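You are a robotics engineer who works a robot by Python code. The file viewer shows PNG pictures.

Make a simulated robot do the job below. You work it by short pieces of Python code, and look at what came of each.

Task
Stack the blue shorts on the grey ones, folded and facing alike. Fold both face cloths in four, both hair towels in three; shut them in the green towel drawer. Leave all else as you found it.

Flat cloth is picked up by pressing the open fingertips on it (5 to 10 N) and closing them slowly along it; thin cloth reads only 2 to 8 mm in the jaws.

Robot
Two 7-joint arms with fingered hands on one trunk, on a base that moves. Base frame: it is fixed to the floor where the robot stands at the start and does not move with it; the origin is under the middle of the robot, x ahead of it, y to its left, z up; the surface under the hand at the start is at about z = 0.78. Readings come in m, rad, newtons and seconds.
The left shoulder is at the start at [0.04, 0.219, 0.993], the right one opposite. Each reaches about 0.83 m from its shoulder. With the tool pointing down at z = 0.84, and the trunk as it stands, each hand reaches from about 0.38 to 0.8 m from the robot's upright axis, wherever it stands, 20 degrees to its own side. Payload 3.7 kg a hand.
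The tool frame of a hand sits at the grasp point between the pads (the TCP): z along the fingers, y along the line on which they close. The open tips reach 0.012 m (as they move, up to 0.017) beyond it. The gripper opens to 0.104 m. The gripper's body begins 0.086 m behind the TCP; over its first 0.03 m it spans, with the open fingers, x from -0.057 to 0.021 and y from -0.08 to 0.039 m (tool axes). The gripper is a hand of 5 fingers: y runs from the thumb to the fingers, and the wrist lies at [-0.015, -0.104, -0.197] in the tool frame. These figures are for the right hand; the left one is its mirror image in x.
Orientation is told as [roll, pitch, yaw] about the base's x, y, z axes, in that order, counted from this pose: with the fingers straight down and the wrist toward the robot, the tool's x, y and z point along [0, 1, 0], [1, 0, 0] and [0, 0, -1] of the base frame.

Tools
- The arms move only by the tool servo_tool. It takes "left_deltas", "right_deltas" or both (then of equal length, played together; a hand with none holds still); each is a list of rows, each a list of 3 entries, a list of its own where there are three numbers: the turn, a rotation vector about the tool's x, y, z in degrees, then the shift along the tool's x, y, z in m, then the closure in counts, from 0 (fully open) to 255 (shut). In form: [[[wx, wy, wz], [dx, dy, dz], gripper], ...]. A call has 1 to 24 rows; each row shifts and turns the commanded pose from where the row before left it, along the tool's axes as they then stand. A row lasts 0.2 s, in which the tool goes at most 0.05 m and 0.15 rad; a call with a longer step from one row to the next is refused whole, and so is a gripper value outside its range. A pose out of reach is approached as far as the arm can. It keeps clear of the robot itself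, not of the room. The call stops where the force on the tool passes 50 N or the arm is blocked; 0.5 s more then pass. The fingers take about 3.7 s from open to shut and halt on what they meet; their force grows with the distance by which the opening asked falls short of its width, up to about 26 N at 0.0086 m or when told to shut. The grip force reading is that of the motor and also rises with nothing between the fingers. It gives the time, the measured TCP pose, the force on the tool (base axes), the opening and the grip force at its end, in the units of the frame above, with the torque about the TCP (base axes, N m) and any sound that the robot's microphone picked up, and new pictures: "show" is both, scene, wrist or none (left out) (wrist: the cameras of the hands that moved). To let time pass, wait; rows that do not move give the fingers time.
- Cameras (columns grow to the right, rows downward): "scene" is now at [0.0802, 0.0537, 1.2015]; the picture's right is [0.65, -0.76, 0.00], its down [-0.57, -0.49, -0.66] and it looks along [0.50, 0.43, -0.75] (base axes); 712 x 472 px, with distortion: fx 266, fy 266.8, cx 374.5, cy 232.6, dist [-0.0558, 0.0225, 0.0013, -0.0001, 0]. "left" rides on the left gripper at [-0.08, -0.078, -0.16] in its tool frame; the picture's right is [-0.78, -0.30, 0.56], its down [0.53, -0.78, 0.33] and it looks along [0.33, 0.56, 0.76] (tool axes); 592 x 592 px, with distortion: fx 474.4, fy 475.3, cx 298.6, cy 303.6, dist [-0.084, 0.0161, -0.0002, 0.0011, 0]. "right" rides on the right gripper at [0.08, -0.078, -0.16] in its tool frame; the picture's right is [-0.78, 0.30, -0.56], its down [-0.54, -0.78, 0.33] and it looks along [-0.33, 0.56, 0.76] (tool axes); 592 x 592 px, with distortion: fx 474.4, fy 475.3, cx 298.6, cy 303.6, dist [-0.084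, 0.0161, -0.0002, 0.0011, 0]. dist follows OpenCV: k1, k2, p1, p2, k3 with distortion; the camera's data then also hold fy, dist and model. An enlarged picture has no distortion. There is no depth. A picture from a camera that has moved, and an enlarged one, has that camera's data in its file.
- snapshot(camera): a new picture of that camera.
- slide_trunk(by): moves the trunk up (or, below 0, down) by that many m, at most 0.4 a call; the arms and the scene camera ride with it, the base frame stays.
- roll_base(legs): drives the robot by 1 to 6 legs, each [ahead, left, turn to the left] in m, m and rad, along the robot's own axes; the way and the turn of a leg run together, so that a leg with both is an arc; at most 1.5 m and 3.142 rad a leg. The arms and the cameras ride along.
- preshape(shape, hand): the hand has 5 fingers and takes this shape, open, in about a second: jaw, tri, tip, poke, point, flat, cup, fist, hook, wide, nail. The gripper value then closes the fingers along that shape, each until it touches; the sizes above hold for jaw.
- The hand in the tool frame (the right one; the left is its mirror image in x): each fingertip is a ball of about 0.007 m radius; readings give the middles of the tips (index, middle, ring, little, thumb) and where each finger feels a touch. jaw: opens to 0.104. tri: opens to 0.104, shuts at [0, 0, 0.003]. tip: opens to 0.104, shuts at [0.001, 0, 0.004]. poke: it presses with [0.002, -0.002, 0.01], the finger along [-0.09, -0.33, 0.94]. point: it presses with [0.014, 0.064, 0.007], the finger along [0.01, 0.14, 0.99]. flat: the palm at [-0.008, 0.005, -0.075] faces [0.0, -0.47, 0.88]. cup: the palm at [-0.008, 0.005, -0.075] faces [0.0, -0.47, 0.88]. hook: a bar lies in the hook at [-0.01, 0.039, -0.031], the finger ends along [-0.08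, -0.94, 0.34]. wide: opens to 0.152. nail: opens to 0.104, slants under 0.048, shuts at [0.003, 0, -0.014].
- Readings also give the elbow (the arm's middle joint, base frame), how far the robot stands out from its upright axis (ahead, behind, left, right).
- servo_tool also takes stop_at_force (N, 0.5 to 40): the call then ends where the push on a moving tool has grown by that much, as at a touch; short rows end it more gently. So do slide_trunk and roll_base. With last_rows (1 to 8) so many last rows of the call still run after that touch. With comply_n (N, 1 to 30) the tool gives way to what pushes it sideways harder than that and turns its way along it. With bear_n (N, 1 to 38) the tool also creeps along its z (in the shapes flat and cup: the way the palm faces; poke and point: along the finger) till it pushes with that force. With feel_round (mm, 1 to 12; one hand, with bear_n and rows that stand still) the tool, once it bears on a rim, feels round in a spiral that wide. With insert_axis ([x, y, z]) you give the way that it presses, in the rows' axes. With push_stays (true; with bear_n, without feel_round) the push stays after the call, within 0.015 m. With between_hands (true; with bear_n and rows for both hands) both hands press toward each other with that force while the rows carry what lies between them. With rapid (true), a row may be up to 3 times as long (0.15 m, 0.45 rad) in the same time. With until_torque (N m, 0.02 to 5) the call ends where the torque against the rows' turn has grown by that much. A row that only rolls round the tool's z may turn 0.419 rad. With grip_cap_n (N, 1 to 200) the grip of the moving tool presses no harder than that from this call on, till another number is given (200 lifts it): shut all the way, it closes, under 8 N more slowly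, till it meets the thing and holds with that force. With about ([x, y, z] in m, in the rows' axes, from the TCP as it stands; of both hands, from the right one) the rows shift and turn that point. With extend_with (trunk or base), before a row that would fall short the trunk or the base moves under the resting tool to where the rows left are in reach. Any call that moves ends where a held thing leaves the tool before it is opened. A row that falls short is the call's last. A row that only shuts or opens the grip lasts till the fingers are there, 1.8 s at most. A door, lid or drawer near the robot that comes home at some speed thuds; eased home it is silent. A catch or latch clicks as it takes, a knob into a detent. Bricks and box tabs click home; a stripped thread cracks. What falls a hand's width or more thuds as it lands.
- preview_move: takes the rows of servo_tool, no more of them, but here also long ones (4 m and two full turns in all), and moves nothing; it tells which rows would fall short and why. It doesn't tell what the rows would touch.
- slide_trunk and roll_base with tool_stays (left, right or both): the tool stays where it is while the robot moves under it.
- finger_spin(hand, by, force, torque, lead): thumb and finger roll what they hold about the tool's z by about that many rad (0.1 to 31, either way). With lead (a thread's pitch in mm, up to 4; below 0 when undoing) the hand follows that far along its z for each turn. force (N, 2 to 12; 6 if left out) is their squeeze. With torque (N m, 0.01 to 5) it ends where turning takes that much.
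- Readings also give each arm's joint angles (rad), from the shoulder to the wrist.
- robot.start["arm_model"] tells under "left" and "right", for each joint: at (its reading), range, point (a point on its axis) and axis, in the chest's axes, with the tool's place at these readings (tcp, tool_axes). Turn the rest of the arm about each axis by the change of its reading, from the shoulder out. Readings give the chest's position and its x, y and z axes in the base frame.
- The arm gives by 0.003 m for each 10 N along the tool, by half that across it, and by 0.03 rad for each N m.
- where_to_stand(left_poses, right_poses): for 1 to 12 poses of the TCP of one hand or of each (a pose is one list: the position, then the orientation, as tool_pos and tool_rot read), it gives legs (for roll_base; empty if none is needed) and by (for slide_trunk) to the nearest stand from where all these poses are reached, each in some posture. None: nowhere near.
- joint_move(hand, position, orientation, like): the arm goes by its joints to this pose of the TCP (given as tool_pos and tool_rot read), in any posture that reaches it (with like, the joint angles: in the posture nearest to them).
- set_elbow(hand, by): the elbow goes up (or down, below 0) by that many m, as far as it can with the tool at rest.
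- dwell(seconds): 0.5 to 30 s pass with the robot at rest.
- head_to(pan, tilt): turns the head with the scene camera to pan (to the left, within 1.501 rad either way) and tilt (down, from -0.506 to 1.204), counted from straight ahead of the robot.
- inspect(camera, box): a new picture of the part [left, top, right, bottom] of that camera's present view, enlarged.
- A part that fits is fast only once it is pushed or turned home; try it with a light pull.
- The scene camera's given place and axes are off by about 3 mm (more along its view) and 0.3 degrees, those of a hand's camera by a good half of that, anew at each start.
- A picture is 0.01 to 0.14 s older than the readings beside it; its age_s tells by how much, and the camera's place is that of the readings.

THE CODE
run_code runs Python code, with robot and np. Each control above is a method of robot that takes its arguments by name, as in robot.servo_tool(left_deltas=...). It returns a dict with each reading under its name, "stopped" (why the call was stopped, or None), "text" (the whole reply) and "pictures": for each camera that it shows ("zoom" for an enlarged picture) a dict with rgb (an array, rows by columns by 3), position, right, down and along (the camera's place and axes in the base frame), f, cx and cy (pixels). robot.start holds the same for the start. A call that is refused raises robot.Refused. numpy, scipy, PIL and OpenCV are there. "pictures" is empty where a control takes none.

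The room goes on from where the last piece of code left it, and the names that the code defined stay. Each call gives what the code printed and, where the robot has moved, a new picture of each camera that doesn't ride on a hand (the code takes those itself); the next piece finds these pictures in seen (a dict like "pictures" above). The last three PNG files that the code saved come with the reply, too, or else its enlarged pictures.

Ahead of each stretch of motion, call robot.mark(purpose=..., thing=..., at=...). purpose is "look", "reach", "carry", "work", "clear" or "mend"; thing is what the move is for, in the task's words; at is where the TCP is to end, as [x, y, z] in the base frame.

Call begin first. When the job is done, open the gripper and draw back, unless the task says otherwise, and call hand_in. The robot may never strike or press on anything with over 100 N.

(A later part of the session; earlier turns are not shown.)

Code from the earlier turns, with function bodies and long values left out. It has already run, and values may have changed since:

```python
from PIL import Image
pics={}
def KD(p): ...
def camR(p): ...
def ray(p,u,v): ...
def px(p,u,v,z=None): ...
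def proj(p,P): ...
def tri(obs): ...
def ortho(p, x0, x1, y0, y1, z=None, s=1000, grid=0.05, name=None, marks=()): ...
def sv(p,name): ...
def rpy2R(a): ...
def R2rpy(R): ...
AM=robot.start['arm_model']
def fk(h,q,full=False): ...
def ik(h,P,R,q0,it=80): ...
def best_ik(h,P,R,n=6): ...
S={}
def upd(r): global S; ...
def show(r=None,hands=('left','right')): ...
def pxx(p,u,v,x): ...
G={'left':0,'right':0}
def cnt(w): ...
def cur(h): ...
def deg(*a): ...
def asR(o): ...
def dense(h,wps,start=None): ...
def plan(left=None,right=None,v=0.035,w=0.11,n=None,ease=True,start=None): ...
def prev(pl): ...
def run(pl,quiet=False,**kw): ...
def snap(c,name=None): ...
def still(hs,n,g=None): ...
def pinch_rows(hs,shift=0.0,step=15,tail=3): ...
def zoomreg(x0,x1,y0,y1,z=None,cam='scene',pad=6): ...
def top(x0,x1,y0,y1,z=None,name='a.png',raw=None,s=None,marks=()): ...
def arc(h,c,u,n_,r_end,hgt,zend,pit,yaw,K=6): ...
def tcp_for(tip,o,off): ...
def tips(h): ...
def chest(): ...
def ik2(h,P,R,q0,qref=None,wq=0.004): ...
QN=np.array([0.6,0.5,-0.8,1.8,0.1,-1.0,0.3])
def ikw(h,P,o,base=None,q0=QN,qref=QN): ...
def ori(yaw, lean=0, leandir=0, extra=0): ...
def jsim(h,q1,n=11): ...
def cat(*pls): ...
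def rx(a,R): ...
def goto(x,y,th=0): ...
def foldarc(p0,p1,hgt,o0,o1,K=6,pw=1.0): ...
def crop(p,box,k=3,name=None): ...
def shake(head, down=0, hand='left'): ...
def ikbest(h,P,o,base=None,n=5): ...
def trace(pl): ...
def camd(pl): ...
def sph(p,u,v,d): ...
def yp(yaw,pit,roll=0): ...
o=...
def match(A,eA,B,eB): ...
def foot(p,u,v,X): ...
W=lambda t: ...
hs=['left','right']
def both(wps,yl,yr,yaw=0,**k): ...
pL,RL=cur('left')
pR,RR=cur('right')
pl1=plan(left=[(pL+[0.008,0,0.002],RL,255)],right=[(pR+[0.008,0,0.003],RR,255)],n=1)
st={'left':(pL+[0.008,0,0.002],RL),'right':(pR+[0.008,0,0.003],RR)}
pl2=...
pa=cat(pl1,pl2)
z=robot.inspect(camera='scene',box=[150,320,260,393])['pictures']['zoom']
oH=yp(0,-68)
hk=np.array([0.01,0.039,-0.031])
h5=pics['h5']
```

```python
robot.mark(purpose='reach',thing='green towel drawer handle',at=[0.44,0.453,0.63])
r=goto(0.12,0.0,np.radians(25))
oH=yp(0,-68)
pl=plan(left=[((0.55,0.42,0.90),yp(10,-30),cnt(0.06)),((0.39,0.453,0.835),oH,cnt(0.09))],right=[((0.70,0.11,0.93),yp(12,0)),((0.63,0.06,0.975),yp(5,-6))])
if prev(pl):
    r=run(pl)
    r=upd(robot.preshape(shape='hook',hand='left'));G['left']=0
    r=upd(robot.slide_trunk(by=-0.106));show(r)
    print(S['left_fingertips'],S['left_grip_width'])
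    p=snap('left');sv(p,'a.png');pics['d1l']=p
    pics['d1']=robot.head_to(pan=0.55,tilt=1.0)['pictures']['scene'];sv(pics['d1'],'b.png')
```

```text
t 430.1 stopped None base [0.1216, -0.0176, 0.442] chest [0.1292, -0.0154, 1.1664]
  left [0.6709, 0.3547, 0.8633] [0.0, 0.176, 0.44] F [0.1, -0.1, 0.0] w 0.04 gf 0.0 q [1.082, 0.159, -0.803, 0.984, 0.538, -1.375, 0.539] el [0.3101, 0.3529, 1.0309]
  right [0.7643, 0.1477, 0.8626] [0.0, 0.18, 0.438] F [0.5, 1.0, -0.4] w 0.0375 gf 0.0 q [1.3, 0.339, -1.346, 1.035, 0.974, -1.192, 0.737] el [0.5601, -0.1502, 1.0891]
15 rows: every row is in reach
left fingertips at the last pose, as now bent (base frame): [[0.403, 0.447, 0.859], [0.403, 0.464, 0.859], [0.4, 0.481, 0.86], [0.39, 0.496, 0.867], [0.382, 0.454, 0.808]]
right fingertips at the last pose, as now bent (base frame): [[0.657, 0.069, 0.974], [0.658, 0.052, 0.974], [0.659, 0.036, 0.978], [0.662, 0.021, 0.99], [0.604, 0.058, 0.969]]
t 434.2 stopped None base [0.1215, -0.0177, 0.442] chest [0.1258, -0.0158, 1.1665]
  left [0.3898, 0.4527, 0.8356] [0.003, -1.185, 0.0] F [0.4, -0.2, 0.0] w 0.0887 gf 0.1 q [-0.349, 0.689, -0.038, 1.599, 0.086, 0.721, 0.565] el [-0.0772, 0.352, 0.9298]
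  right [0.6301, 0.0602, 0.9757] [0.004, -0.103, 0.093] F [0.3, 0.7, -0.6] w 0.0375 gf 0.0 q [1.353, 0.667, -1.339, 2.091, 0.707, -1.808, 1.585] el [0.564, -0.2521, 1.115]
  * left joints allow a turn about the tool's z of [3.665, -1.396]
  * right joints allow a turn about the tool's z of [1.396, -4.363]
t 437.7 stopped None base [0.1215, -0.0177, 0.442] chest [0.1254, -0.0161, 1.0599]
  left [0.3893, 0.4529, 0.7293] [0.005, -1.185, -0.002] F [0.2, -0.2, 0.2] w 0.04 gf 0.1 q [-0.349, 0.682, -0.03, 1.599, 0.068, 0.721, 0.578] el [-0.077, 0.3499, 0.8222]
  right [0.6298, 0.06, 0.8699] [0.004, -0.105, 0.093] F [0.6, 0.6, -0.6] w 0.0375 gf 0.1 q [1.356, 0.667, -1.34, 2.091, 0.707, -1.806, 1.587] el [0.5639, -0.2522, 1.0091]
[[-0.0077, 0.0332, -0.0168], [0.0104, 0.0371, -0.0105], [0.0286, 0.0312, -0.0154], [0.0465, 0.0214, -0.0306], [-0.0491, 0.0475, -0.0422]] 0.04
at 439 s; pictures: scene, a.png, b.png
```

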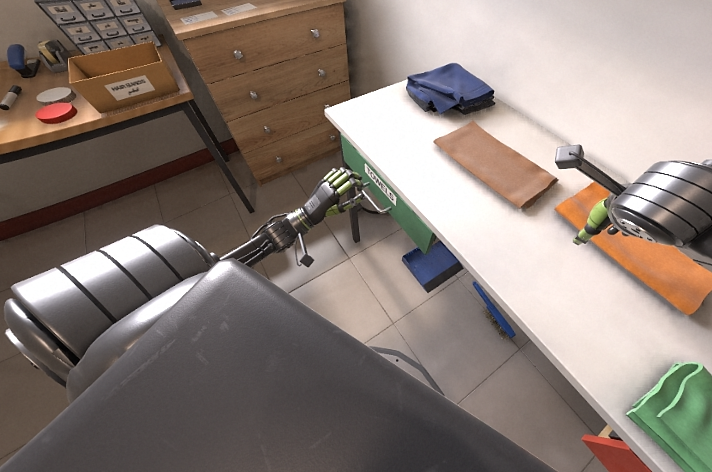

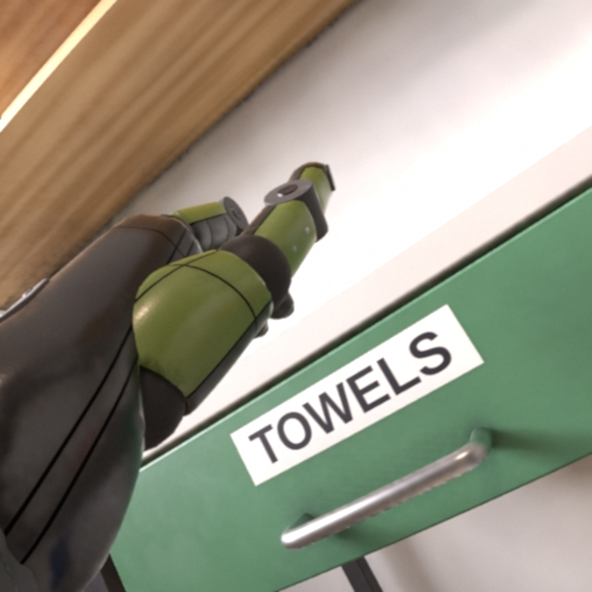

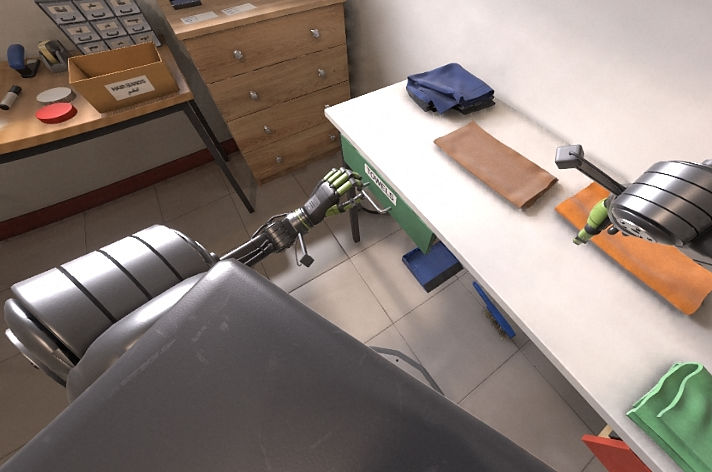

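```python
B=robot.inspect(camera='left',box=[260,370,520,592])['pictures']['zoom'];sv(B,'a.png');pics['d2l']=B
A=robot.inspect(camera='scene',box=[330,160,420,220])['pictures']['zoom'];sv(A,'b.png');pics['d2']=A
print(B['position'],A['position'])
```

```text
[0.212 0.372 0.717] [0.182 0.051 1.258]
at 439 s; pictures: a.png, b.png
```

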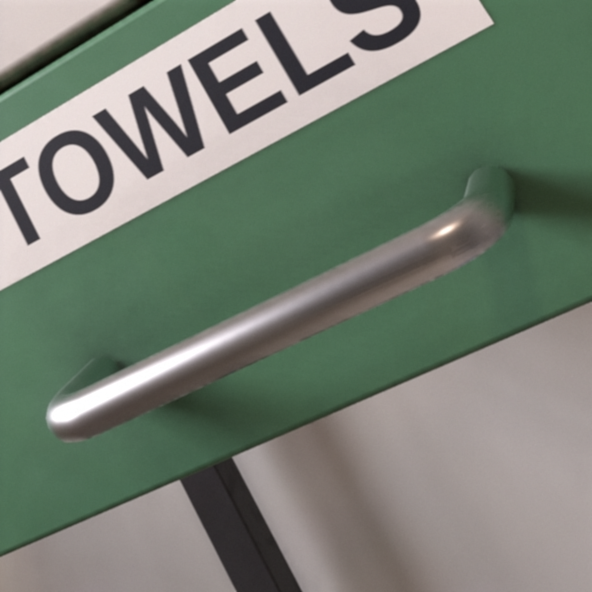

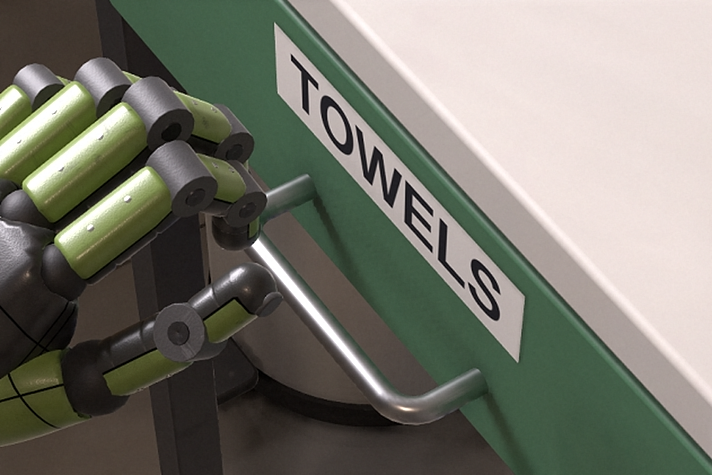

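```python
L=pics['d1l']
for nm,a,p,b in [('Rroot',(478,382),B,(491,188)),('Lroot',(309,187),B,(104,374)),('labBR',(518,362),B,(494,24)),('labTL',(275,24),L,(231,434)),('labBL',(277,94),L,(255,486)),('labTR',(524,297),L,(447,305))]:
    X,e=tri([(A,*a),(p,*b)]);print(nm,X.round(4),round(e[0],4),foot(p,*b,X).round(4))
match(A,[(290,282),(330,335),(365,378)],B,[(70,419),(200,359),(330,298),(440,245)])
print(tips('left').round(4))
print(tri([(A,262,290),(L,320,178)]))
```

```text
Rroot [0.471 0.414 0.667] 0.0022 [0.471 0.416 0.668]
Lroot [0.469 0.527 0.668] 0.0034 [0.468 0.529 0.67 ]
labBR [0.472 0.394 0.699] 0.0017 [0.472 0.395 0.7  ]
labTL [0.468 0.546 0.735] 0.0032 [0.467 0.548 0.736]
labBL [0.469 0.547 0.7  ] 0.0036 [0.467 0.55  0.701]
labTR [0.471 0.393 0.734] 0.0019 [0.471 0.395 0.735]
(290, 282) [203. 358.] [0.439 0.486 0.669] 0.0
(330, 335) [310. 307.] [0.437 0.457 0.669] 0.0
(365, 378) [404. 263.] [0.437 0.434 0.669] 0.0
[[0.386 0.445 0.766]
 [0.394 0.463 0.768]
 [0.387 0.481 0.764]
 [0.369 0.499 0.761]
 [0.368 0.404 0.789]]
(array([0.376, 0.399, 0.792]), [0.0013816848693094606, 0.0013816848693095623])
at 439 s; pictures: none, as the robot has not moved
```

```python
r=upd(robot.preshape(shape='jaw',hand='left'));G['left']=0
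oJ=yp(0,-60);BAR=np.array([0.4365,0.458,0.670])
Pg=tcp_for(BAR,oJ,[0,0,-0.003])
zt=oJ[:,2]
robot.mark(purpose='reach',thing='green towel drawer handle',at=Pg.tolist())
pl=plan(left=[(Pg-0.05*zt,oJ,cnt(0.04))],n=12)
if prev(pl):
    r=run(pl)
    pl=plan(left=[(Pg-0.012*zt,oJ,cnt(0.036))],v=0.014)
    r=run(pl)
    B=robot.inspect(camera='left',box=[180,260,480,560])['pictures']['zoom'];sv(B,'a.png')
    A=robot.inspect(camera='scene',box=[330,160,420,220])['pictures']['zoom'];sv(A,'b.png')
    print(tips('left').round(4))
```

```text
12 rows: every row is in reach
left fingertips at the last pose, as now bent (base frame): [[0.427, 0.452, 0.741], [0.426, 0.469, 0.74], [0.426, 0.486, 0.745], [0.408, 0.502, 0.752], [0.371, 0.455, 0.644]]
t 442.9 stopped None base [0.1215, -0.0177, 0.442] chest [0.1255, -0.016, 1.0599]
  left [0.3953, 0.4579, 0.6937] [0.004, -1.047, -0.002] F [0.1, -0.3, 0.0] w 0.0405 gf 0.1 q [-0.311, 0.726, -0.099, 1.559, 0.04, 0.625, 0.607] el [-0.0712, 0.364, 0.8269]
  * left joints allow a turn about the tool's z of [3.84, -1.396]
t 444.3 stopped None base [0.1215, -0.0177, 0.442] chest [0.1257, -0.0159, 1.0599]
  left [0.429, 0.4575, 0.674] [0.002, -1.047, -0.002] F [0.3, -0.3, 0.1] w 0.0355 gf 0.0 q [-0.169, 0.672, -0.192, 1.435, 0.007, 0.632, 0.604] el [-0.036, 0.3641, 0.8099]
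  * left joints allow a turn about the tool's z of [3.84, -1.396]
[[0.445 0.452 0.695]
 [0.445 0.468 0.693]
 [0.443 0.484 0.696]
 [0.434 0.5   0.704]
 [0.418 0.458 0.65 ]]
at 444 s; pictures: scene, a.png, b.png
```

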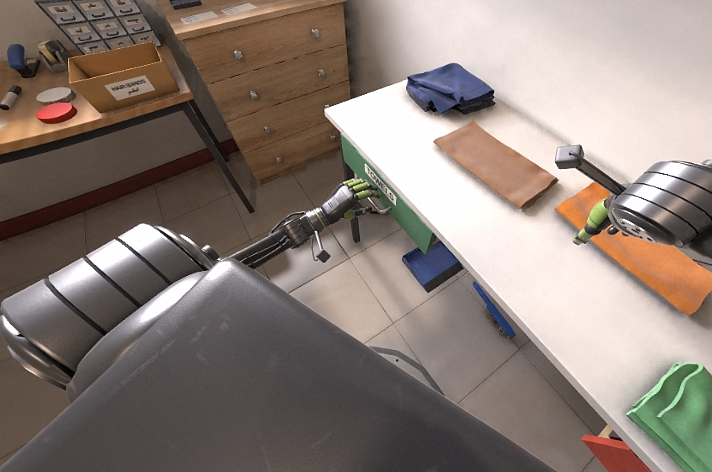

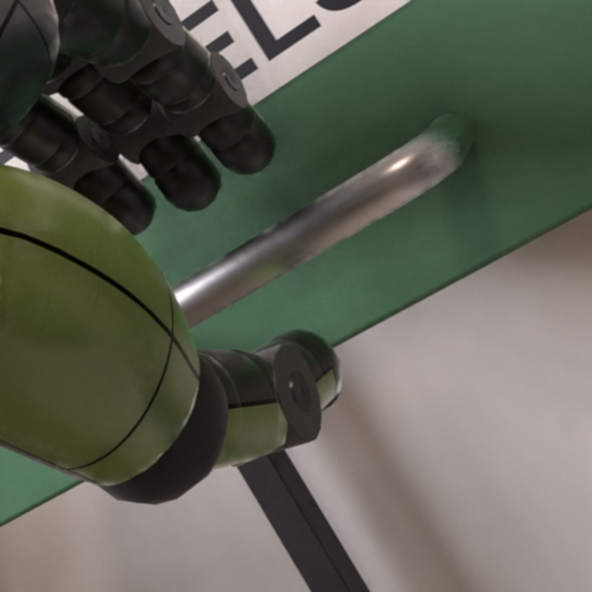

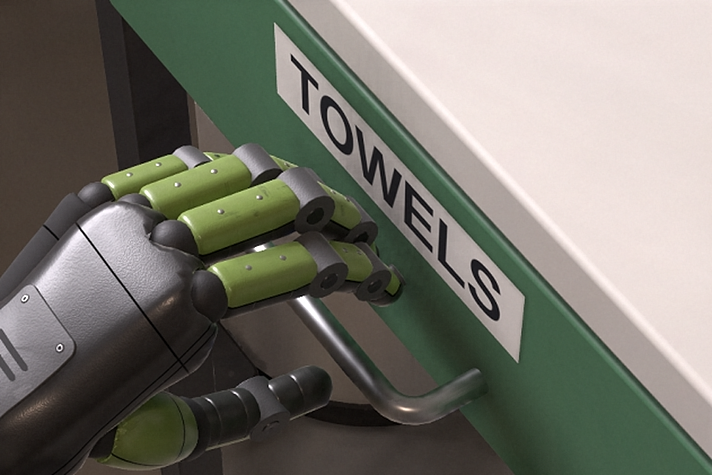

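```python
print(pxx(B,300,240,0.4365).round(4))
Pg=Pg+0.001*zt
r=run(plan(left=[(Pg,oJ,cnt(0.026))],n=3),quiet=True)
r=run({'left_deltas':[[[0,0,0],[0,0,0],255]]*2},grip_cap_n=200)
print(S['left_fingertips'])
robot.mark(purpose='work',thing='green towel drawer (pull open)',at=[0.10,0.458,0.669])
p0,R0_=cur('left')
def pullrows(ds,R,g=255): return {'left_deltas':[[[0,0,0],(R.T@np.array([d,0,0])).tolist(),g] for d in ds]}
r=run(pullrows([-0.004,-0.008,-0.012,-0.016,-0.02,-0.02,-0.02],R0_),comply_n=8)
print(r['text'][:300])
sv(robot.inspect(camera='scene',box=[250,110,490,270])['pictures']['zoom'],'b.png')
```

```text
[0.436 0.449 0.67 ]
t 447.2 stopped None base [0.1216, -0.0177, 0.442] chest [0.1263, -0.0158, 1.0597]
  left [0.4405, 0.4575, 0.6654] [-0.003, -1.042, -0.005] F [0.0, -1.9, 0.0] w 0.0013 gf 25.6 q [-0.119, 0.656, -0.227, 1.384, -0.007, 0.642, 0.609] el [-0.023, 0.3652, 0.8058]
  * left_mean force [0.35, -0.39, 0.04]
  * left_touch [None, None, None, [0.0445, 0.0042, -0.0124], [-0.0003, -0.0035, -0.0038]]
  * right_mean force [0.24, 0.68, -0.68]
  * left joints allow a turn about the tool's z of [3.84, -1.396]
[[-0.0022, 0.0033, 0.002], [0.0105, 0.0011, -0.0003], [0.0265, 0.002, 0.0006], [0.0433, 0.0076, -0.0106], [0.0015, -0.0049, 0.0012]]
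t 449.1 stopped None base [0.1215, -0.0177, 0.442] chest [0.1261, -0.0155, 1.0598]
  left [0.3426, 0.4581, 0.6661] [0.005, -1.045, -0.013] F [4.2, -0.5, -1.3] w 0.0 gf 26.0 q [-0.431, 0.728, -0.056, 1.491, 0.059, 0.787, 0.572] el [-0.0959, 0.3529, 0.836]
  * left_touch [None, None, [0.0267, 0.0022, -0.0097], [0.0416, 0.0044, -0.0116], [-0.0014, -0.0038, -0.0058]]
  * left joints allow a turn about the tool's z of [3.665, -1.571]
clock: 449.1
left_tool_pos: [0.3426, 0.4581, 0.6661]
left_tool_rot: [0.005, -1.045, -0.013]
left_wrist_force: [4.2, -0.5, -1.3]
left_torque: [0.21, -0.05, -0.04]
left_grip_width: 0.0
left_grasp_force: 26.0
left_shape: jaw
left_fingertips: [[-0.0083, 0.0017, 0.0022], [0.0107, -0.0003, 0.0005], [0.026
at 449 s; pictures: scene, b.png
```

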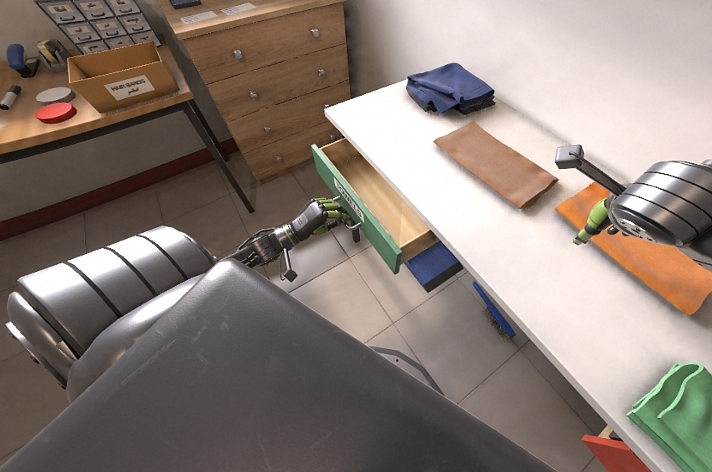

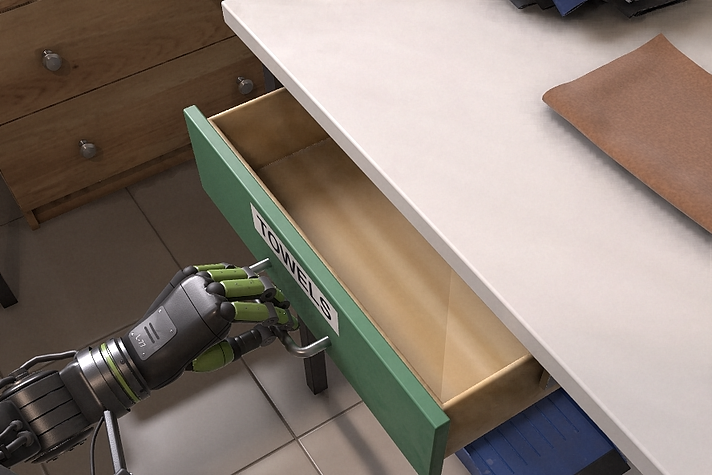

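```python
p0,R0_=cur('left')
r=run(pullrows([-0.012,-0.02,-0.024,-0.024,-0.02,-0.012],R0_),comply_n=8)
p0,R0_=cur('left')
pl=pullrows([-0.01]*14,R0_)
if prev(pl):
    r=run(pl,stop_at_force=7)
    print(r['text'][:200])
    A=robot.inspect(camera='scene',box=[170,110,470,310])['pictures']['zoom'];sv(A,'b.png');pics['d3']=A
```

```text
t 450.7 stopped None base [0.1216, -0.0177, 0.442] chest [0.1256, -0.0157, 1.0599]
  left [0.2307, 0.4572, 0.6668] [0.014, -1.047, -0.021] F [6.2, -0.8, -0.3] w 0.0 gf 25.9 q [-0.749, 0.756, 0.117, 1.487, 0.112, 1.028, 0.545] el [-0.154, 0.336, 0.879]
  * left_touch [[-0.0073, 0.0023, -0.0028], None, [0.027, 0.0025, -0.0088], [0.0429, 0.0043, -0.012], [-0.0009, -0.0027, -0.0058]]
  * left joints allow a turn about the tool's z of [3.665, -4.014]
14 rows: every row is in reach
left fingertips at the last pose, as now bent (base frame): [[0.09, 0.448, 0.669], [0.088, 0.466, 0.668], [0.087, 0.483, 0.669], [0.082, 0.5, 0.68], [0.087, 0.455, 0.663]]
t 455.7 stopped stopped in row 12 (left hand): the force on the tool changed by as much as was asked; the commanded pose now lies on the row's line, as far along as the tool got base [0.1215, -0.0177, 0.442] chest [0.1249, -0.0154, 1.0598]
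  left [0.1303, 0.4562, 0.6664] [0.01, -1.047, -0.019] F [5.7, -1.3, -2.3] w 0.0 gf 26.3 q [-0.944, 0.745, 0.216, 1.367, 0.127, 1.295, 0.548] el [-0.1841, 0.321, 0.91]
  * left_touch [[-0.0102, 0.0053, -0.0118], None, [0.0277, 0.0025, -0.0105], [0.0426, 0.0038, -0.013], [-0.0012, -0.0035, -0.0054]]
  * left joints allow a turn about the tool's z of [6.283, -5.061]
  * stopped in row 12 (left hand) the force on the tool changed by as much as was asked; the commanded pose now lies on the row's line, as far along as the tool got
clock: 455.7
left_tool_pos: [0.1303, 0.4562, 0.6664]
left_tool_rot: [0.01, -1.047, -0.019]
left_wrist_force: [5.7, -1.3, -2.3]
left_torque: [0.11, -0.03, -0.12]
left_grip_width: 0.0
left_grasp_force:
at 456 s; pictures: scene, b.png
```

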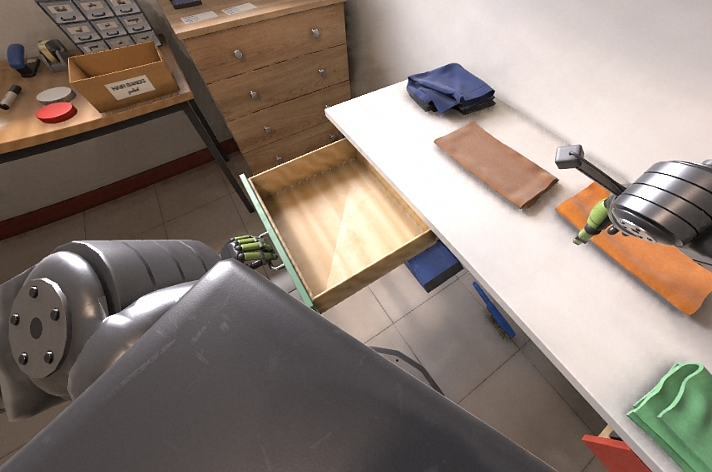

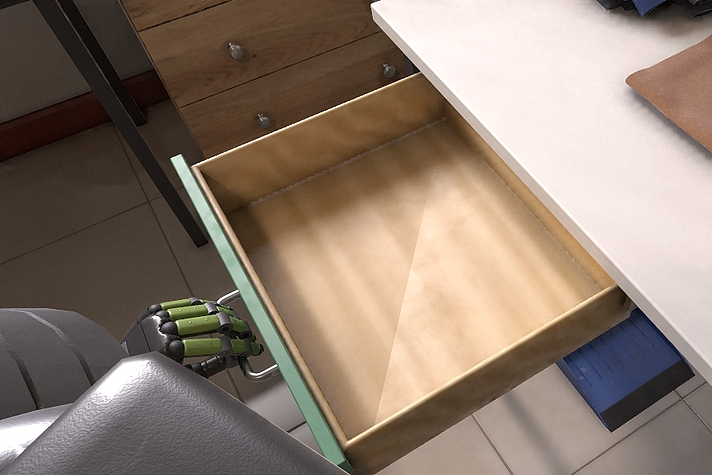

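```python
for zz in (0.735,0.745,0.755):
    print(zz,'panel TL front',px(A,171,158,zz).round(3),'TL back',px(A,182,154,zz).round(3),'rim FL in',px(A,198,167,zz).round(3),'rim FR in',px(A,348,441,zz).round(3),'rim BR in',px(A,612,285,zz).round(3),'rim left far',px(A,415,76,zz).round(3))
for zz in (0.63,0.64,0.65,0.66):
    print(zz,'floor BL',px(A,443,119,zz).round(3),'floor left front',px(A,226,211,zz).round(3),'floor back right',px(A,598,287,zz).round(3))
Z2=robot.inspect(camera='scene',box=[325,125,445,255])['pictures']['zoom'];sv(Z2,'a.png')
```

```text
0.735 panel TL front [0.155 0.692 0.735] TL back [0.168 0.692 0.735] rim FL in [0.177 0.661 0.735] rim FR in [0.178 0.269 0.735] rim BR in [0.476 0.271 0.735] rim left far [0.468 0.665 0.735]
0.745 panel TL front [0.155 0.68  0.745] TL back [0.168 0.68  0.745] rim FL in [0.177 0.649 0.745] rim FR in [0.178 0.265 0.745] rim BR in [0.47  0.266 0.745] rim left far [0.463 0.654 0.745]
0.755 panel TL front [0.156 0.668 0.755] TL back [0.168 0.667 0.755] rim FL in [0.177 0.638 0.755] rim FR in [0.178 0.261 0.755] rim BR in [0.464 0.262 0.755] rim left far [0.457 0.642 0.755]
0.63 floor BL [0.513 0.681 0.63 ] floor left front [0.18  0.685 0.63 ] floor back right [0.519 0.322 0.63 ]
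0.64 floor BL [0.507 0.671 0.64 ] floor left front [0.18  0.675 0.64 ] floor back right [0.513 0.317 0.64 ]
0.65 floor BL [0.502 0.661 0.65 ] floor left front [0.18  0.665 0.65 ] floor back right [0.508 0.313 0.65 ]
0.66 floor BL [0.497 0.651 0.66 ] floor left front [0.18  0.655 0.66 ] floor back right [0.503 0.309 0.66 ]
at 456 s; pictures: a.png
```

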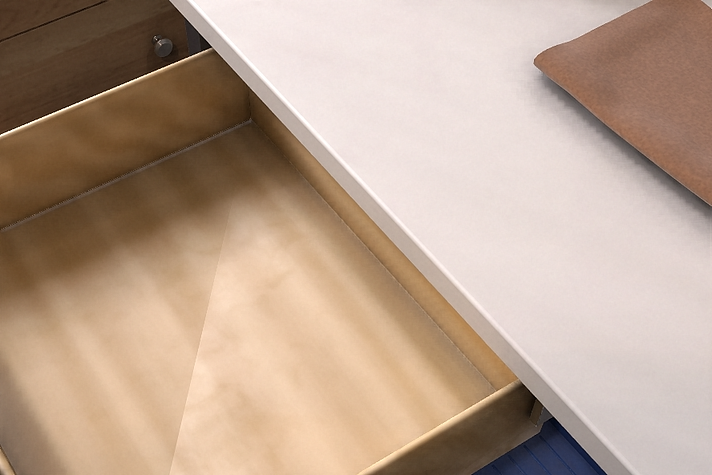

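```python
def chk(poses,base,q0s=None):
    out=[];qs={'left':np.array(QN,float),'right':np.array(QN,float)}
    for h,P,o in poses:
        q,e,el=ikw(h,P,o,base,q0=qs[h],qref=qs[h]);qs[h]=q
        rg=np.array(AM[h]['range']);m=np.min(np.minimum(q-rg[:,0],rg[:,1]-q));out.append((round(e,3),round(m,2),round(q[3],2)))
    return out
tanP=[('left',(0.66,0.425,0.80),yp(0,-12)),('right',(0.665,0.205,0.80),yp(0,-12))]
orP=[('left',(0.732,0.11,0.80),yp(0,-12)),('right',(0.725,-0.113,0.80),yp(0,-12))]
plc=[('left',(0.35,0.58,0.90),yp(0,-35)),('right',(0.35,0.36,0.90),yp(0,-35)),('left',(0.365,0.58,0.665),yp(0,-20)),('right',(0.365,0.36,0.665),yp(0,-20))]
for b in [(0.1215,-0.018,25),(0.1215,-0.018,45),(0.1215,-0.018,60),(0.05,0.02,25),(0.05,0.02,40),(0.05,0.02,55),(0.0,0.06,30),(0.0,0.06,45)]:
    base=(b[0],b[1],np.radians(b[2]),1.06)
    print(b,'tan',chk(tanP,base),'or',chk(orP,base),'\n     plc',chk(plc,base))
pics['t3']=top(0.58,0.86,0.12,0.52,0.79,'a.png',raw='b.png')
```

```text
(0.1215, -0.018, 25) tan [(np.float64(0.0), np.float64(0.82), np.float64(1.25)), (np.float64(0.0), np.float64(0.3), np.float64(1.45))] or [(np.float64(0.0), np.float64(0.21), np.float64(1.16)), (np.float64(0.0), np.float64(0.44), np.float64(2.06))] 
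     plc [(np.float64(0.0), np.float64(0.56), np.float64(1.79)), (np.float64(0.119), np.float64(0.05), np.float64(1.69)), (np.float64(0.0), np.float64(0.79), np.float64(1.43)), (np.float64(0.073), np.float64(0.05), np.float64(1.26))]
(0.1215, -0.018, 45) tan [(np.float64(0.001), np.float64(0.25), np.float64(0.62)), (np.float64(0.0), np.float64(0.12), np.float64(1.81))] or [(np.float64(0.035), np.float64(0.05), np.float64(0.94)), (np.float64(0.0), np.float64(0.22), np.float64(2.29))] 
     plc [(np.float64(0.0), np.float64(0.8), np.float64(1.56)), (np.float64(0.084), np.float64(0.05), np.float64(1.66)), (np.float64(0.0), np.float64(0.84), np.float64(1.14)), (np.float64(0.014), np.float64(0.05), np.float64(1.06))]
(0.1215, -0.018, 60) tan [(np.float64(0.036), np.float64(0.05), np.float64(0.37)), (np.float64(0.0), np.float64(0.05), np.float64(2.05))] or [(np.float64(0.109), np.float64(0.05), np.float64(1.15)), (np.float64(0.0), np.float64(0.13), np.float64(2.38))] 
     plc [(np.float64(0.0), np.float64(0.69), np.float64(1.29)), (np.float64(0.062), np.float64(0.05), np.float64(1.72)), (np.float64(0.0), np.float64(0.56), np.float64(0.73)), (np.float64(0.0), np.float64(0.05), np.float64(1.23))]
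(0.05, 0.02, 25) tan [(np.float64(0.0), np.float64(0.59), np.float64(0.9)), (np.float64(0.0), np.float64(0.42), np.float64(1.37))] or [(np.float64(0.008), np.float64(0.05), np.float64(0.53)), (np.float64(0.0), np.float64(0.64), np.float64(1.8))] 
     plc [(np.float64(0.0), np.float64(0.65), np.float64(1.86)), (np.float64(0.07), np.float64(0.05), np.float64(1.64)), (np.float64(0.0), np.float64(0.89), np.float64(1.46)), (np.float64(0.026), np.float64(0.05), np.float64(1.15))]
(0.05, 0.02, 40) tan [(np.float64(0.01), np.float64(0.11), np.float64(0.17)), (np.float64(0.0), np.float64(0.28), np.float64(1.66))] or [(np.float64(0.079), np.float64(0.05), np.float64(0.84)), (np.float64(0.0), np.float64(0.53), np.float64(1.98))] 
     plc [(np.float64(0.0), np.float64(0.85), np.float64(1.67)), (np.float64(0.046), np.float64(0.05), np.float64(1.67)), (np.float64(0.0), np.float64(0.87), np.float64(1.22)), (np.float64(0.0), np.float64(0.05), np.float64(1.17))]
(0.05, 0.02, 55) tan [(np.float64(0.063), np.float64(0.05), np.float64(0.4)), (np.float64(0.0), np.float64(0.19), np.float64(1.91))] or [(np.float64(0.156), np.float64(0.05), np.float64(1.08)), (np.float64(0.0), np.float64(0.42), np.float64(2.09))] 
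     plc [(np.float64(0.0), np.float64(0.72), np.float64(1.4)), (np.float64(0.024), np.float64(0.05), np.float64(1.77)), (np.float64(0.0), np.float64(0.56), np.float64(0.86)), (np.float64(0.0), np.float64(0.08), np.float64(1.42))]
(0.0, 0.06, 30) tan [(np.float64(0.007), np.float64(0.14), np.float64(0.18)), (np.float64(0.0), np.float64(0.47), np.float64(1.42))] or [(np.float64(0.085), np.float64(0.05), np.float64(0.67)), (np.float64(0.0), np.float64(0.78), np.float64(1.65))] 
     plc [(np.float64(0.0), np.float64(0.67), np.float64(1.85)), (np.float64(0.026), np.float64(0.05), np.float64(1.67)), (np.float64(0.0), np.float64(1.02), np.float64(1.41)), (np.float64(0.0), np.float64(0.08), np.float64(1.23))]
(0.0, 0.06, 45) tan [(np.float64(0.056), np.float64(0.05), np.float64(0.27)), (np.float64(0.0), np.float64(0.35), np.float64(1.7))] or [(np.float64(0.16), np.float64(0.05), np.float64(0.94)), (np.float64(0.0), np.float64(0.64), np.float64(1.81))] 
     plc [(np.float64(0.0), np.float64(0.9), np.float64(1.61)), (np.float64(0.004), np.float64(0.05), np.float64(1.78)), (np.float64(0.0), np.float64(0.74), np.float64(1.12)), (np.float64(0.0), np.float64(0.15), np.float64(1.46))]
at 456 s; pictures: a.png, b.png
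```

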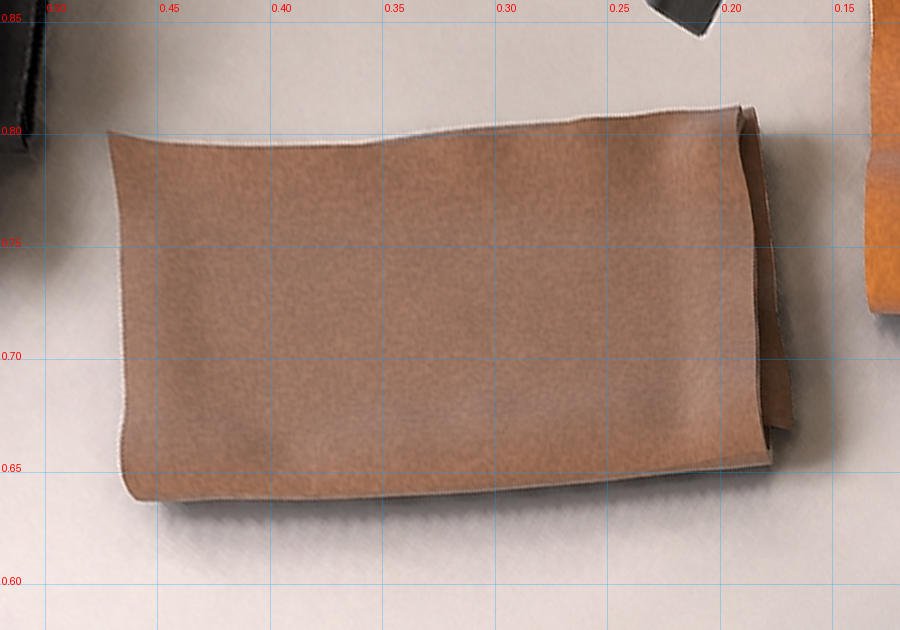

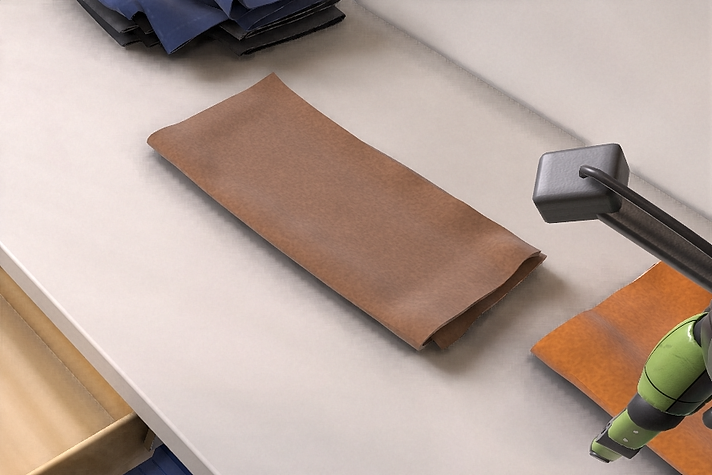

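```python
plc=[('left',(0.35,0.58,0.90),yp(-5,-35)),('right',(0.35,0.36,0.90),yp(8,-35)),('left',(0.365,0.58,0.665),yp(-5,-20)),('right',(0.365,0.36,0.665),yp(8,-20))]
for b in [(-0.03,0.08,35),(-0.03,0.08,50),(-0.07,0.14,25),(-0.07,0.14,40),(-0.10,0.22,15),(-0.10,0.22,30),(-0.12,0.32,15)]:
    base=(b[0],b[1],np.radians(b[2]),1.06)
    print(b,round(np.hypot(b[0]-0.155,b[1]-0.255),3),[tuple(float(v) for v in t) for t in chk(plc,base)])
print(robot.where_to_stand(left_poses=[list(P)+list(np.radians(R2rpy(o))) if False else [list(P),[0,np.radians(pt),np.radians(-5)]] for P,pt in [((0.35,0.58,0.90),-35),((0.365,0.58,0.665),-20)]],right_poses=[[list(P),[0,np.radians(pt),np.radians(8)]] for P,pt in [((0.35,0.36,0.90),-35),((0.365,0.36,0.665),-20)]])['text']) if False else None
try:
    print(robot.where_to_stand(left_poses=[[0.35,0.58,0.90,0,-0.61,-0.09],[0.365,0.58,0.665,0,-0.35,-0.09]],right_poses=[[0.35,0.36,0.90,0,-0.61,0.14],[0.365,0.36,0.665,0,-0.35,0.14]])['text'])
except Exception as e: print(e)
```

```text
(-0.03, 0.08, 35) 0.255 [(0.0, 0.82, 1.7), (0.0, 0.05, 1.84), (0.0, 0.86, 1.23), (0.0, 0.28, 1.49)]
(-0.03, 0.08, 50) 0.255 [(0.0, 0.68, 1.43), (0.0, 0.05, 2.04), (0.0, 0.51, 0.86), (0.0, 0.36, 1.7)]
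(-0.07, 0.14, 25) 0.253 [(0.0, 0.59, 1.92), (0.0, 0.16, 1.94), (0.0, 1.05, 1.46), (0.0, 0.34, 1.56)]
(-0.07, 0.14, 40) 0.253 [(0.0, 0.83, 1.68), (0.0, 0.05, 2.13), (0.0, 0.73, 1.18), (0.0, 0.46, 1.76)]
(-0.1, 0.22, 15) 0.257 [(0.0, 0.36, 2.16), (0.0, 0.28, 2.08), (0.0, 0.82, 1.69), (0.0, 0.42, 1.66)]
(-0.1, 0.22, 30) 0.257 [(0.0, 0.57, 1.94), (0.0, 0.16, 2.26), (0.0, 0.88, 1.46), (0.0, 0.58, 1.85)]
(-0.12, 0.32, 15) 0.283 [(0.0, 0.28, 2.24), (0.0, 0.17, 2.35), (0.0, 0.77, 1.75), (0.0, 0.63, 1.89)]
legs: [[-0.075, 0.15, 0.0]]
by: 0.0
at 456 s; pictures: scene
```

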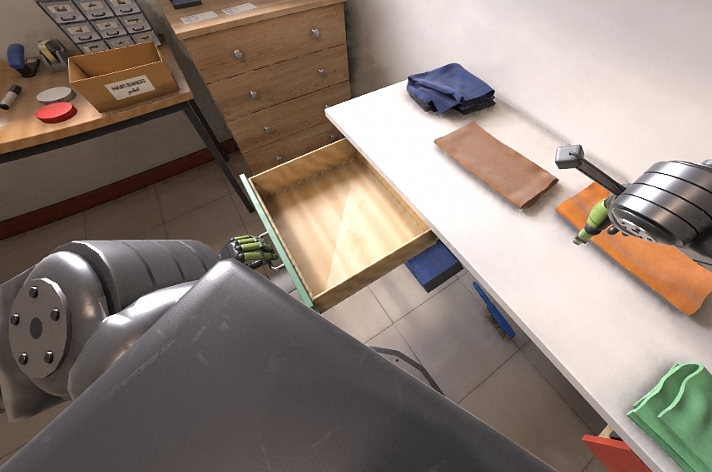

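```python
robot.mark(purpose='clear',thing='green towel drawer handle',at=[0.095,0.456,0.69])
p0,R0_=cur('left')
r=run({'left_deltas':[[[0,0,0],[0,0,0],cnt(0.04)]]},quiet=True);show(r,['left'])
oTL=yp(-1,-12);oTR=yp(9,-12)
HL=np.array([0.637+0.018,0.434,0.828]);HR=np.array([0.651-0.008+0.018,0.217,0.828])
pR,RR=cur('right')
pl=plan(left=[(p0-0.04*R0_[:,2],R0_,cnt(0.045)),((0.09,0.456,0.79),yp(0,-50)),((0.33,0.45,0.89),yp(0,-30)),((0.60,0.437,0.875),yp(-1,-16)),(HL,oTL)],
        right=[(pR,RR,cnt(0.04)),(pR+[0,0.005,0],RR),((0.635,0.11,0.872),yp(7,-9),cnt(0.045)),((0.652,0.195,0.858),yp(9,-11)),(HR,oTR)],v=0.04)
print(camd(pl))
if prev(pl):
    robot.mark(purpose='reach',thing='tan hair towel',at=HL.tolist())
    r=run(pl)
    for h,nm,(y0,y1) in (('left','a.png',(0.36,0.50)),('right','b.png',(0.15,0.29))):
        ortho(snap(h),0.60,0.74,y0,y1,z=0.788,s=4500,grid=0.01,name=nm,marks=tips(h));print(tips(h).round(3))
```

```text
t 458.2 stopped None base [0.1215, -0.0177, 0.442] chest [0.1235, -0.0163, 1.0601]
  left [0.1283, 0.4551, 0.6655] [0.014, -1.051, -0.028] F [-5.6, -1.1, -1.6] w 0.0415 gf 0.1 q [-0.937, 0.745, 0.211, 1.354, 0.124, 1.306, 0.548] el [-0.183, 0.3209, 0.9091]
  * left_mean force [-2.6, -0.78, -1.93]
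  * left_touch [[-0.0076, 0.0296, 0.0119], [0.012, 0.0322, 0.0102], None, None, None]
  * right_mean force [0.24, 0.67, -0.66]
  * left joints allow a turn about the tool's z of [6.283, -5.061]
[0.716 0.725 0.73  0.71  0.69  0.673 0.645 0.604 0.556 0.504 0.452 0.405
 0.364 0.322 0.279 0.236 0.195 0.157 0.124 0.098 0.082 0.077]
21 rows: every row is in reach
left fingertips at the last pose, as now bent (base frame): [[0.684, 0.44, 0.83], [0.685, 0.455, 0.83], [0.684, 0.472, 0.834], [0.683, 0.486, 0.846], [0.629, 0.444, 0.82]]
right fingertips at the last pose, as now bent (base frame): [[0.689, 0.228, 0.828], [0.692, 0.211, 0.828], [0.693, 0.195, 0.832], [0.695, 0.18, 0.844], [0.637, 0.213, 0.818]]
t 464.2 stopped None base [0.1215, -0.0177, 0.442] chest [0.1275, -0.0152, 1.06]
  left [0.6562, 0.4443, 0.828] [-0.016, -0.204, -0.005] F [0.1, -0.3, 0.0] w 0.0455 gf 0.1 q [0.873, 0.234, -0.185, 1.241, -2.531, 1.267, 2.836] el [0.2631, 0.3679, 0.8772]
  right [0.6631, 0.2174, 0.8269] [-0.003, -0.206, 0.159] F [0.1, 0.5, -0.4] w 0.0437 gf 0.1 q [1.342, 0.223, -1.464, 1.541, 0.49, -1.613, 1.543] el [0.5529, -0.1132, 0.9909]
  * left joints allow a turn about the tool's z of [0.873, -0.175]
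  * right joints allow a turn about the tool's z of [1.571, -2.618]
[[0.686 0.438 0.83 ]
 [0.686 0.456 0.83 ]
 [0.686 0.472 0.834]
 [0.685 0.486 0.845]
 [0.628 0.445 0.819]]
[[0.692 0.228 0.829]
 [0.695 0.211 0.829]
 [0.696 0.194 0.833]
 [0.699 0.18  0.846]
 [0.635 0.213 0.818]]
at 464 s; pictures: scene, a.png, b.png
```

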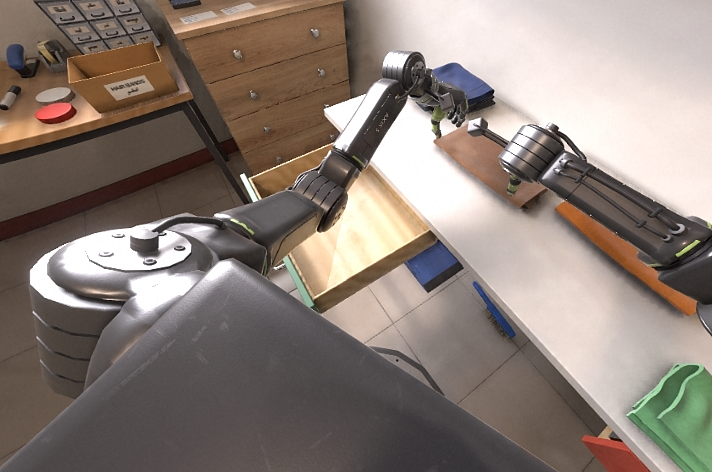

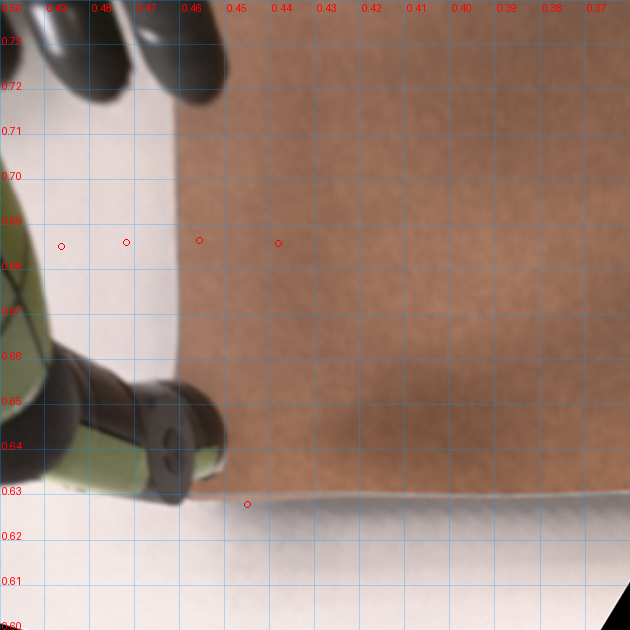

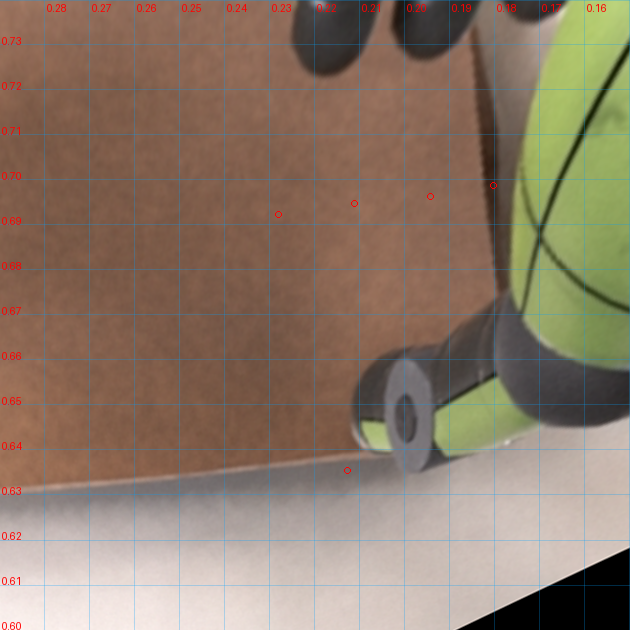

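```python
r=run(plan(left=[((0.648,0.430,0.818),oTL),((0.648,0.430,0.802),oTL)],right=[((0.656,0.2095,0.818),oTR),((0.656,0.2095,0.802),oTR)],n=4))
r=run(cat(still(hs,8),pinch_rows(hs,0.013,step=13)),bear_n=7,grip_cap_n=14)
print(S['left_fingertips'],S['right_fingertips'])
Image.fromarray(np.hstack([snap('left')['rgb'],snap('right')['rgb']])).save('c.png')
sv(zoomreg(0.58,0.86,0.12,0.52,0.79),'b.png')
```

```text
t 465.4 stopped None base [0.1216, -0.0177, 0.442] chest [0.1274, -0.0153, 1.0592]
  left [0.6482, 0.4297, 0.8021] [0.006, -0.211, -0.014] F [0.1, -0.2, 0.1] w 0.0455 gf 0.0 q [0.785, 0.23, -0.197, 1.318, -2.557, 1.232, 2.848] el [0.249, 0.3601, 0.8552]
  right [0.6556, 0.2093, 0.8016] [0.004, -0.211, 0.159] F [0.5, 0.6, -0.7] w 0.0437 gf 0.1 q [1.307, 0.246, -1.51, 1.581, 0.456, -1.597, 1.6] el [0.553, -0.121, 0.9801]
  * left joints allow a turn about the tool's z of [1.047, -0.175]
  * right joints allow a turn about the tool's z of [1.571, -2.793]
t 469.9 stopped None base [0.1216, -0.0177, 0.442] chest [0.1255, -0.0163, 1.0593]
  left [0.6638, 0.4294, 0.7921] [0.005, -0.216, -0.014] F [-2.1, -0.7, 7.0] w 0.0173 gf 13.3 q [0.817, 0.202, -0.208, 1.215, -2.562, 1.166, 2.819] el [0.259, 0.3551, 0.8609]
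  right [0.6712, 0.2134, 0.7928] [0.007, -0.218, 0.159] F [-0.9, 0.8, 6.8] w 0.016 gf 13.6 q [1.292, 0.237, -1.508, 1.506, 0.436, -1.532, 1.576] el [0.551, -0.119, 0.975]
  * left_mean force [-2.12, -0.68, 6.9]
  * right_mean force [-1.55, 0.95, 6.67]
  * left joints allow a turn about the tool's z of [0.873, -0.175]
  * right joints allow a turn about the tool's z of [1.396, -2.618]
[[-0.0053, 0.0136, 0.0035], [0.0107, 0.014, 0.0034], [0.0279, 0.0098, 0.0002], [0.042, 0.0132, -0.0122], [-0.0024, -0.0068, -0.0003]] [[0.0062, 0.0126, 0.003], [-0.0111, 0.0147, 0.0044], [-0.0283, 0.0109, 0.0014], [-0.0424, 0.0117, -0.0123], [0.0037, -0.0078, -0.0009]]
at 470 s; pictures: scene, c.png, b.png
```

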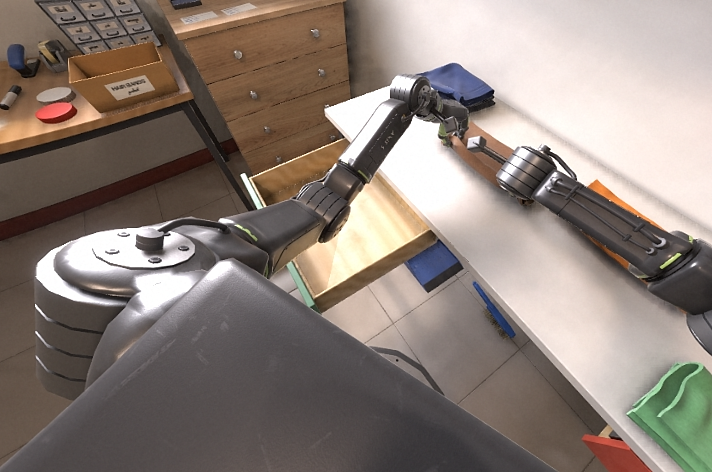

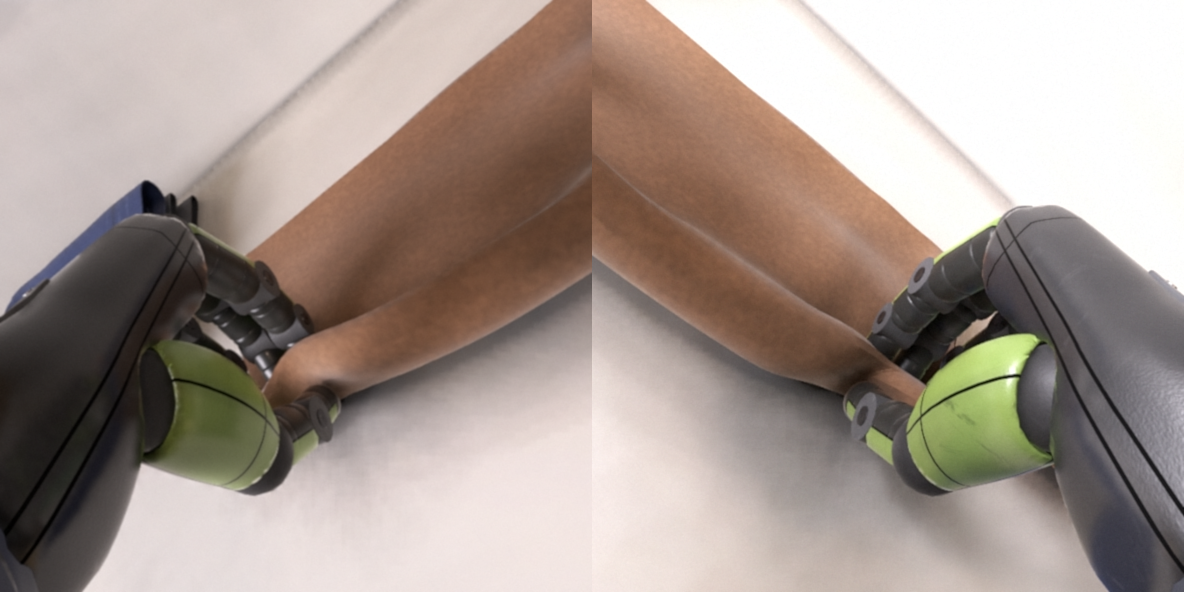

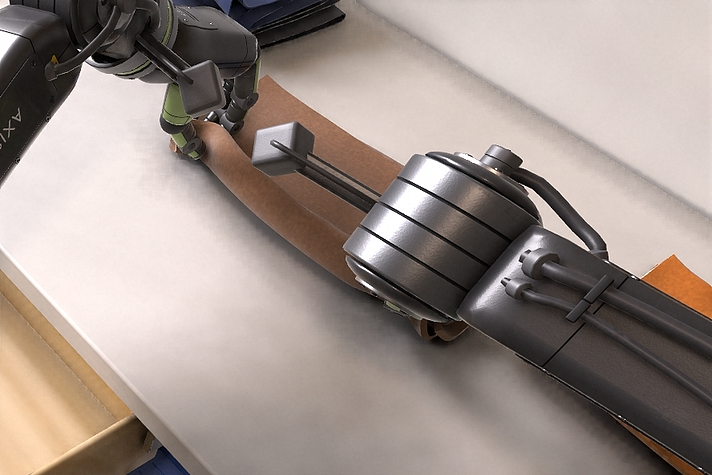

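```python
robot.mark(purpose='carry',thing='tan hair towel',at=[0.365,0.58,0.67])
pL,_=cur('left');pR,_=cur('right')
pl=plan(left=[(pL+[-0.002,0,0.03],yp(-2,-18)),((0.655,0.431,0.875),yp(-4,-30)),((0.635,0.431,0.925),yp(-5,-40))],
        right=[(pR+[-0.004,0,0.03],yp(9,-18)),((0.657,0.215,0.875),yp(8,-30)),((0.633,0.215,0.925),yp(7,-40))],v=0.022)
if prev(pl):
    r=run(pl)
    Image.fromarray(np.hstack([snap('left')['rgb'],snap('right')['rgb']])).save('c.png')
    pics['t4']=z=robot.inspect(camera='scene',box=[380,40,620,240])['pictures']['zoom'];sv(z,'b.png')
```

```text
8 rows: every row is in reach
left fingertips at the last pose, as now bent (base frame): [[0.648, 0.424, 0.927], [0.65, 0.441, 0.927], [0.646, 0.458, 0.927], [0.642, 0.473, 0.938], [0.63, 0.429, 0.916]]
right fingertips at the last pose, as now bent (base frame): [[0.645, 0.222, 0.926], [0.65, 0.205, 0.927], [0.647, 0.188, 0.927], [0.641, 0.173, 0.938], [0.629, 0.217, 0.916]]
t 472.8 stopped None base [0.1215, -0.0177, 0.442] chest [0.127, -0.0151, 1.0598]
  left [0.6363, 0.4309, 0.9207] [0.002, -0.689, -0.087] F [0.2, -0.3, -0.3] w 0.013 gf 13.9 q [0.67, 0.269, -0.01, 1.611, -2.286, 1.049, 2.705] el [0.218, 0.362, 0.833]
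  right [0.6347, 0.2149, 0.9205] [-0.007, -0.689, 0.12] F [0.6, 0.2, -1.0] w 0.008 gf 13.6 q [1.442, 0.161, -1.607, 1.782, 0.126, -1.934, 1.691] el [0.5519, -0.0919, 1.019]
  * left joints allow a turn about the tool's z of [6.283, -0.349]
  * right joints allow a turn about the tool's z of [0.175, -4.538]
at 473 s; pictures: scene, c.png, b.png
```

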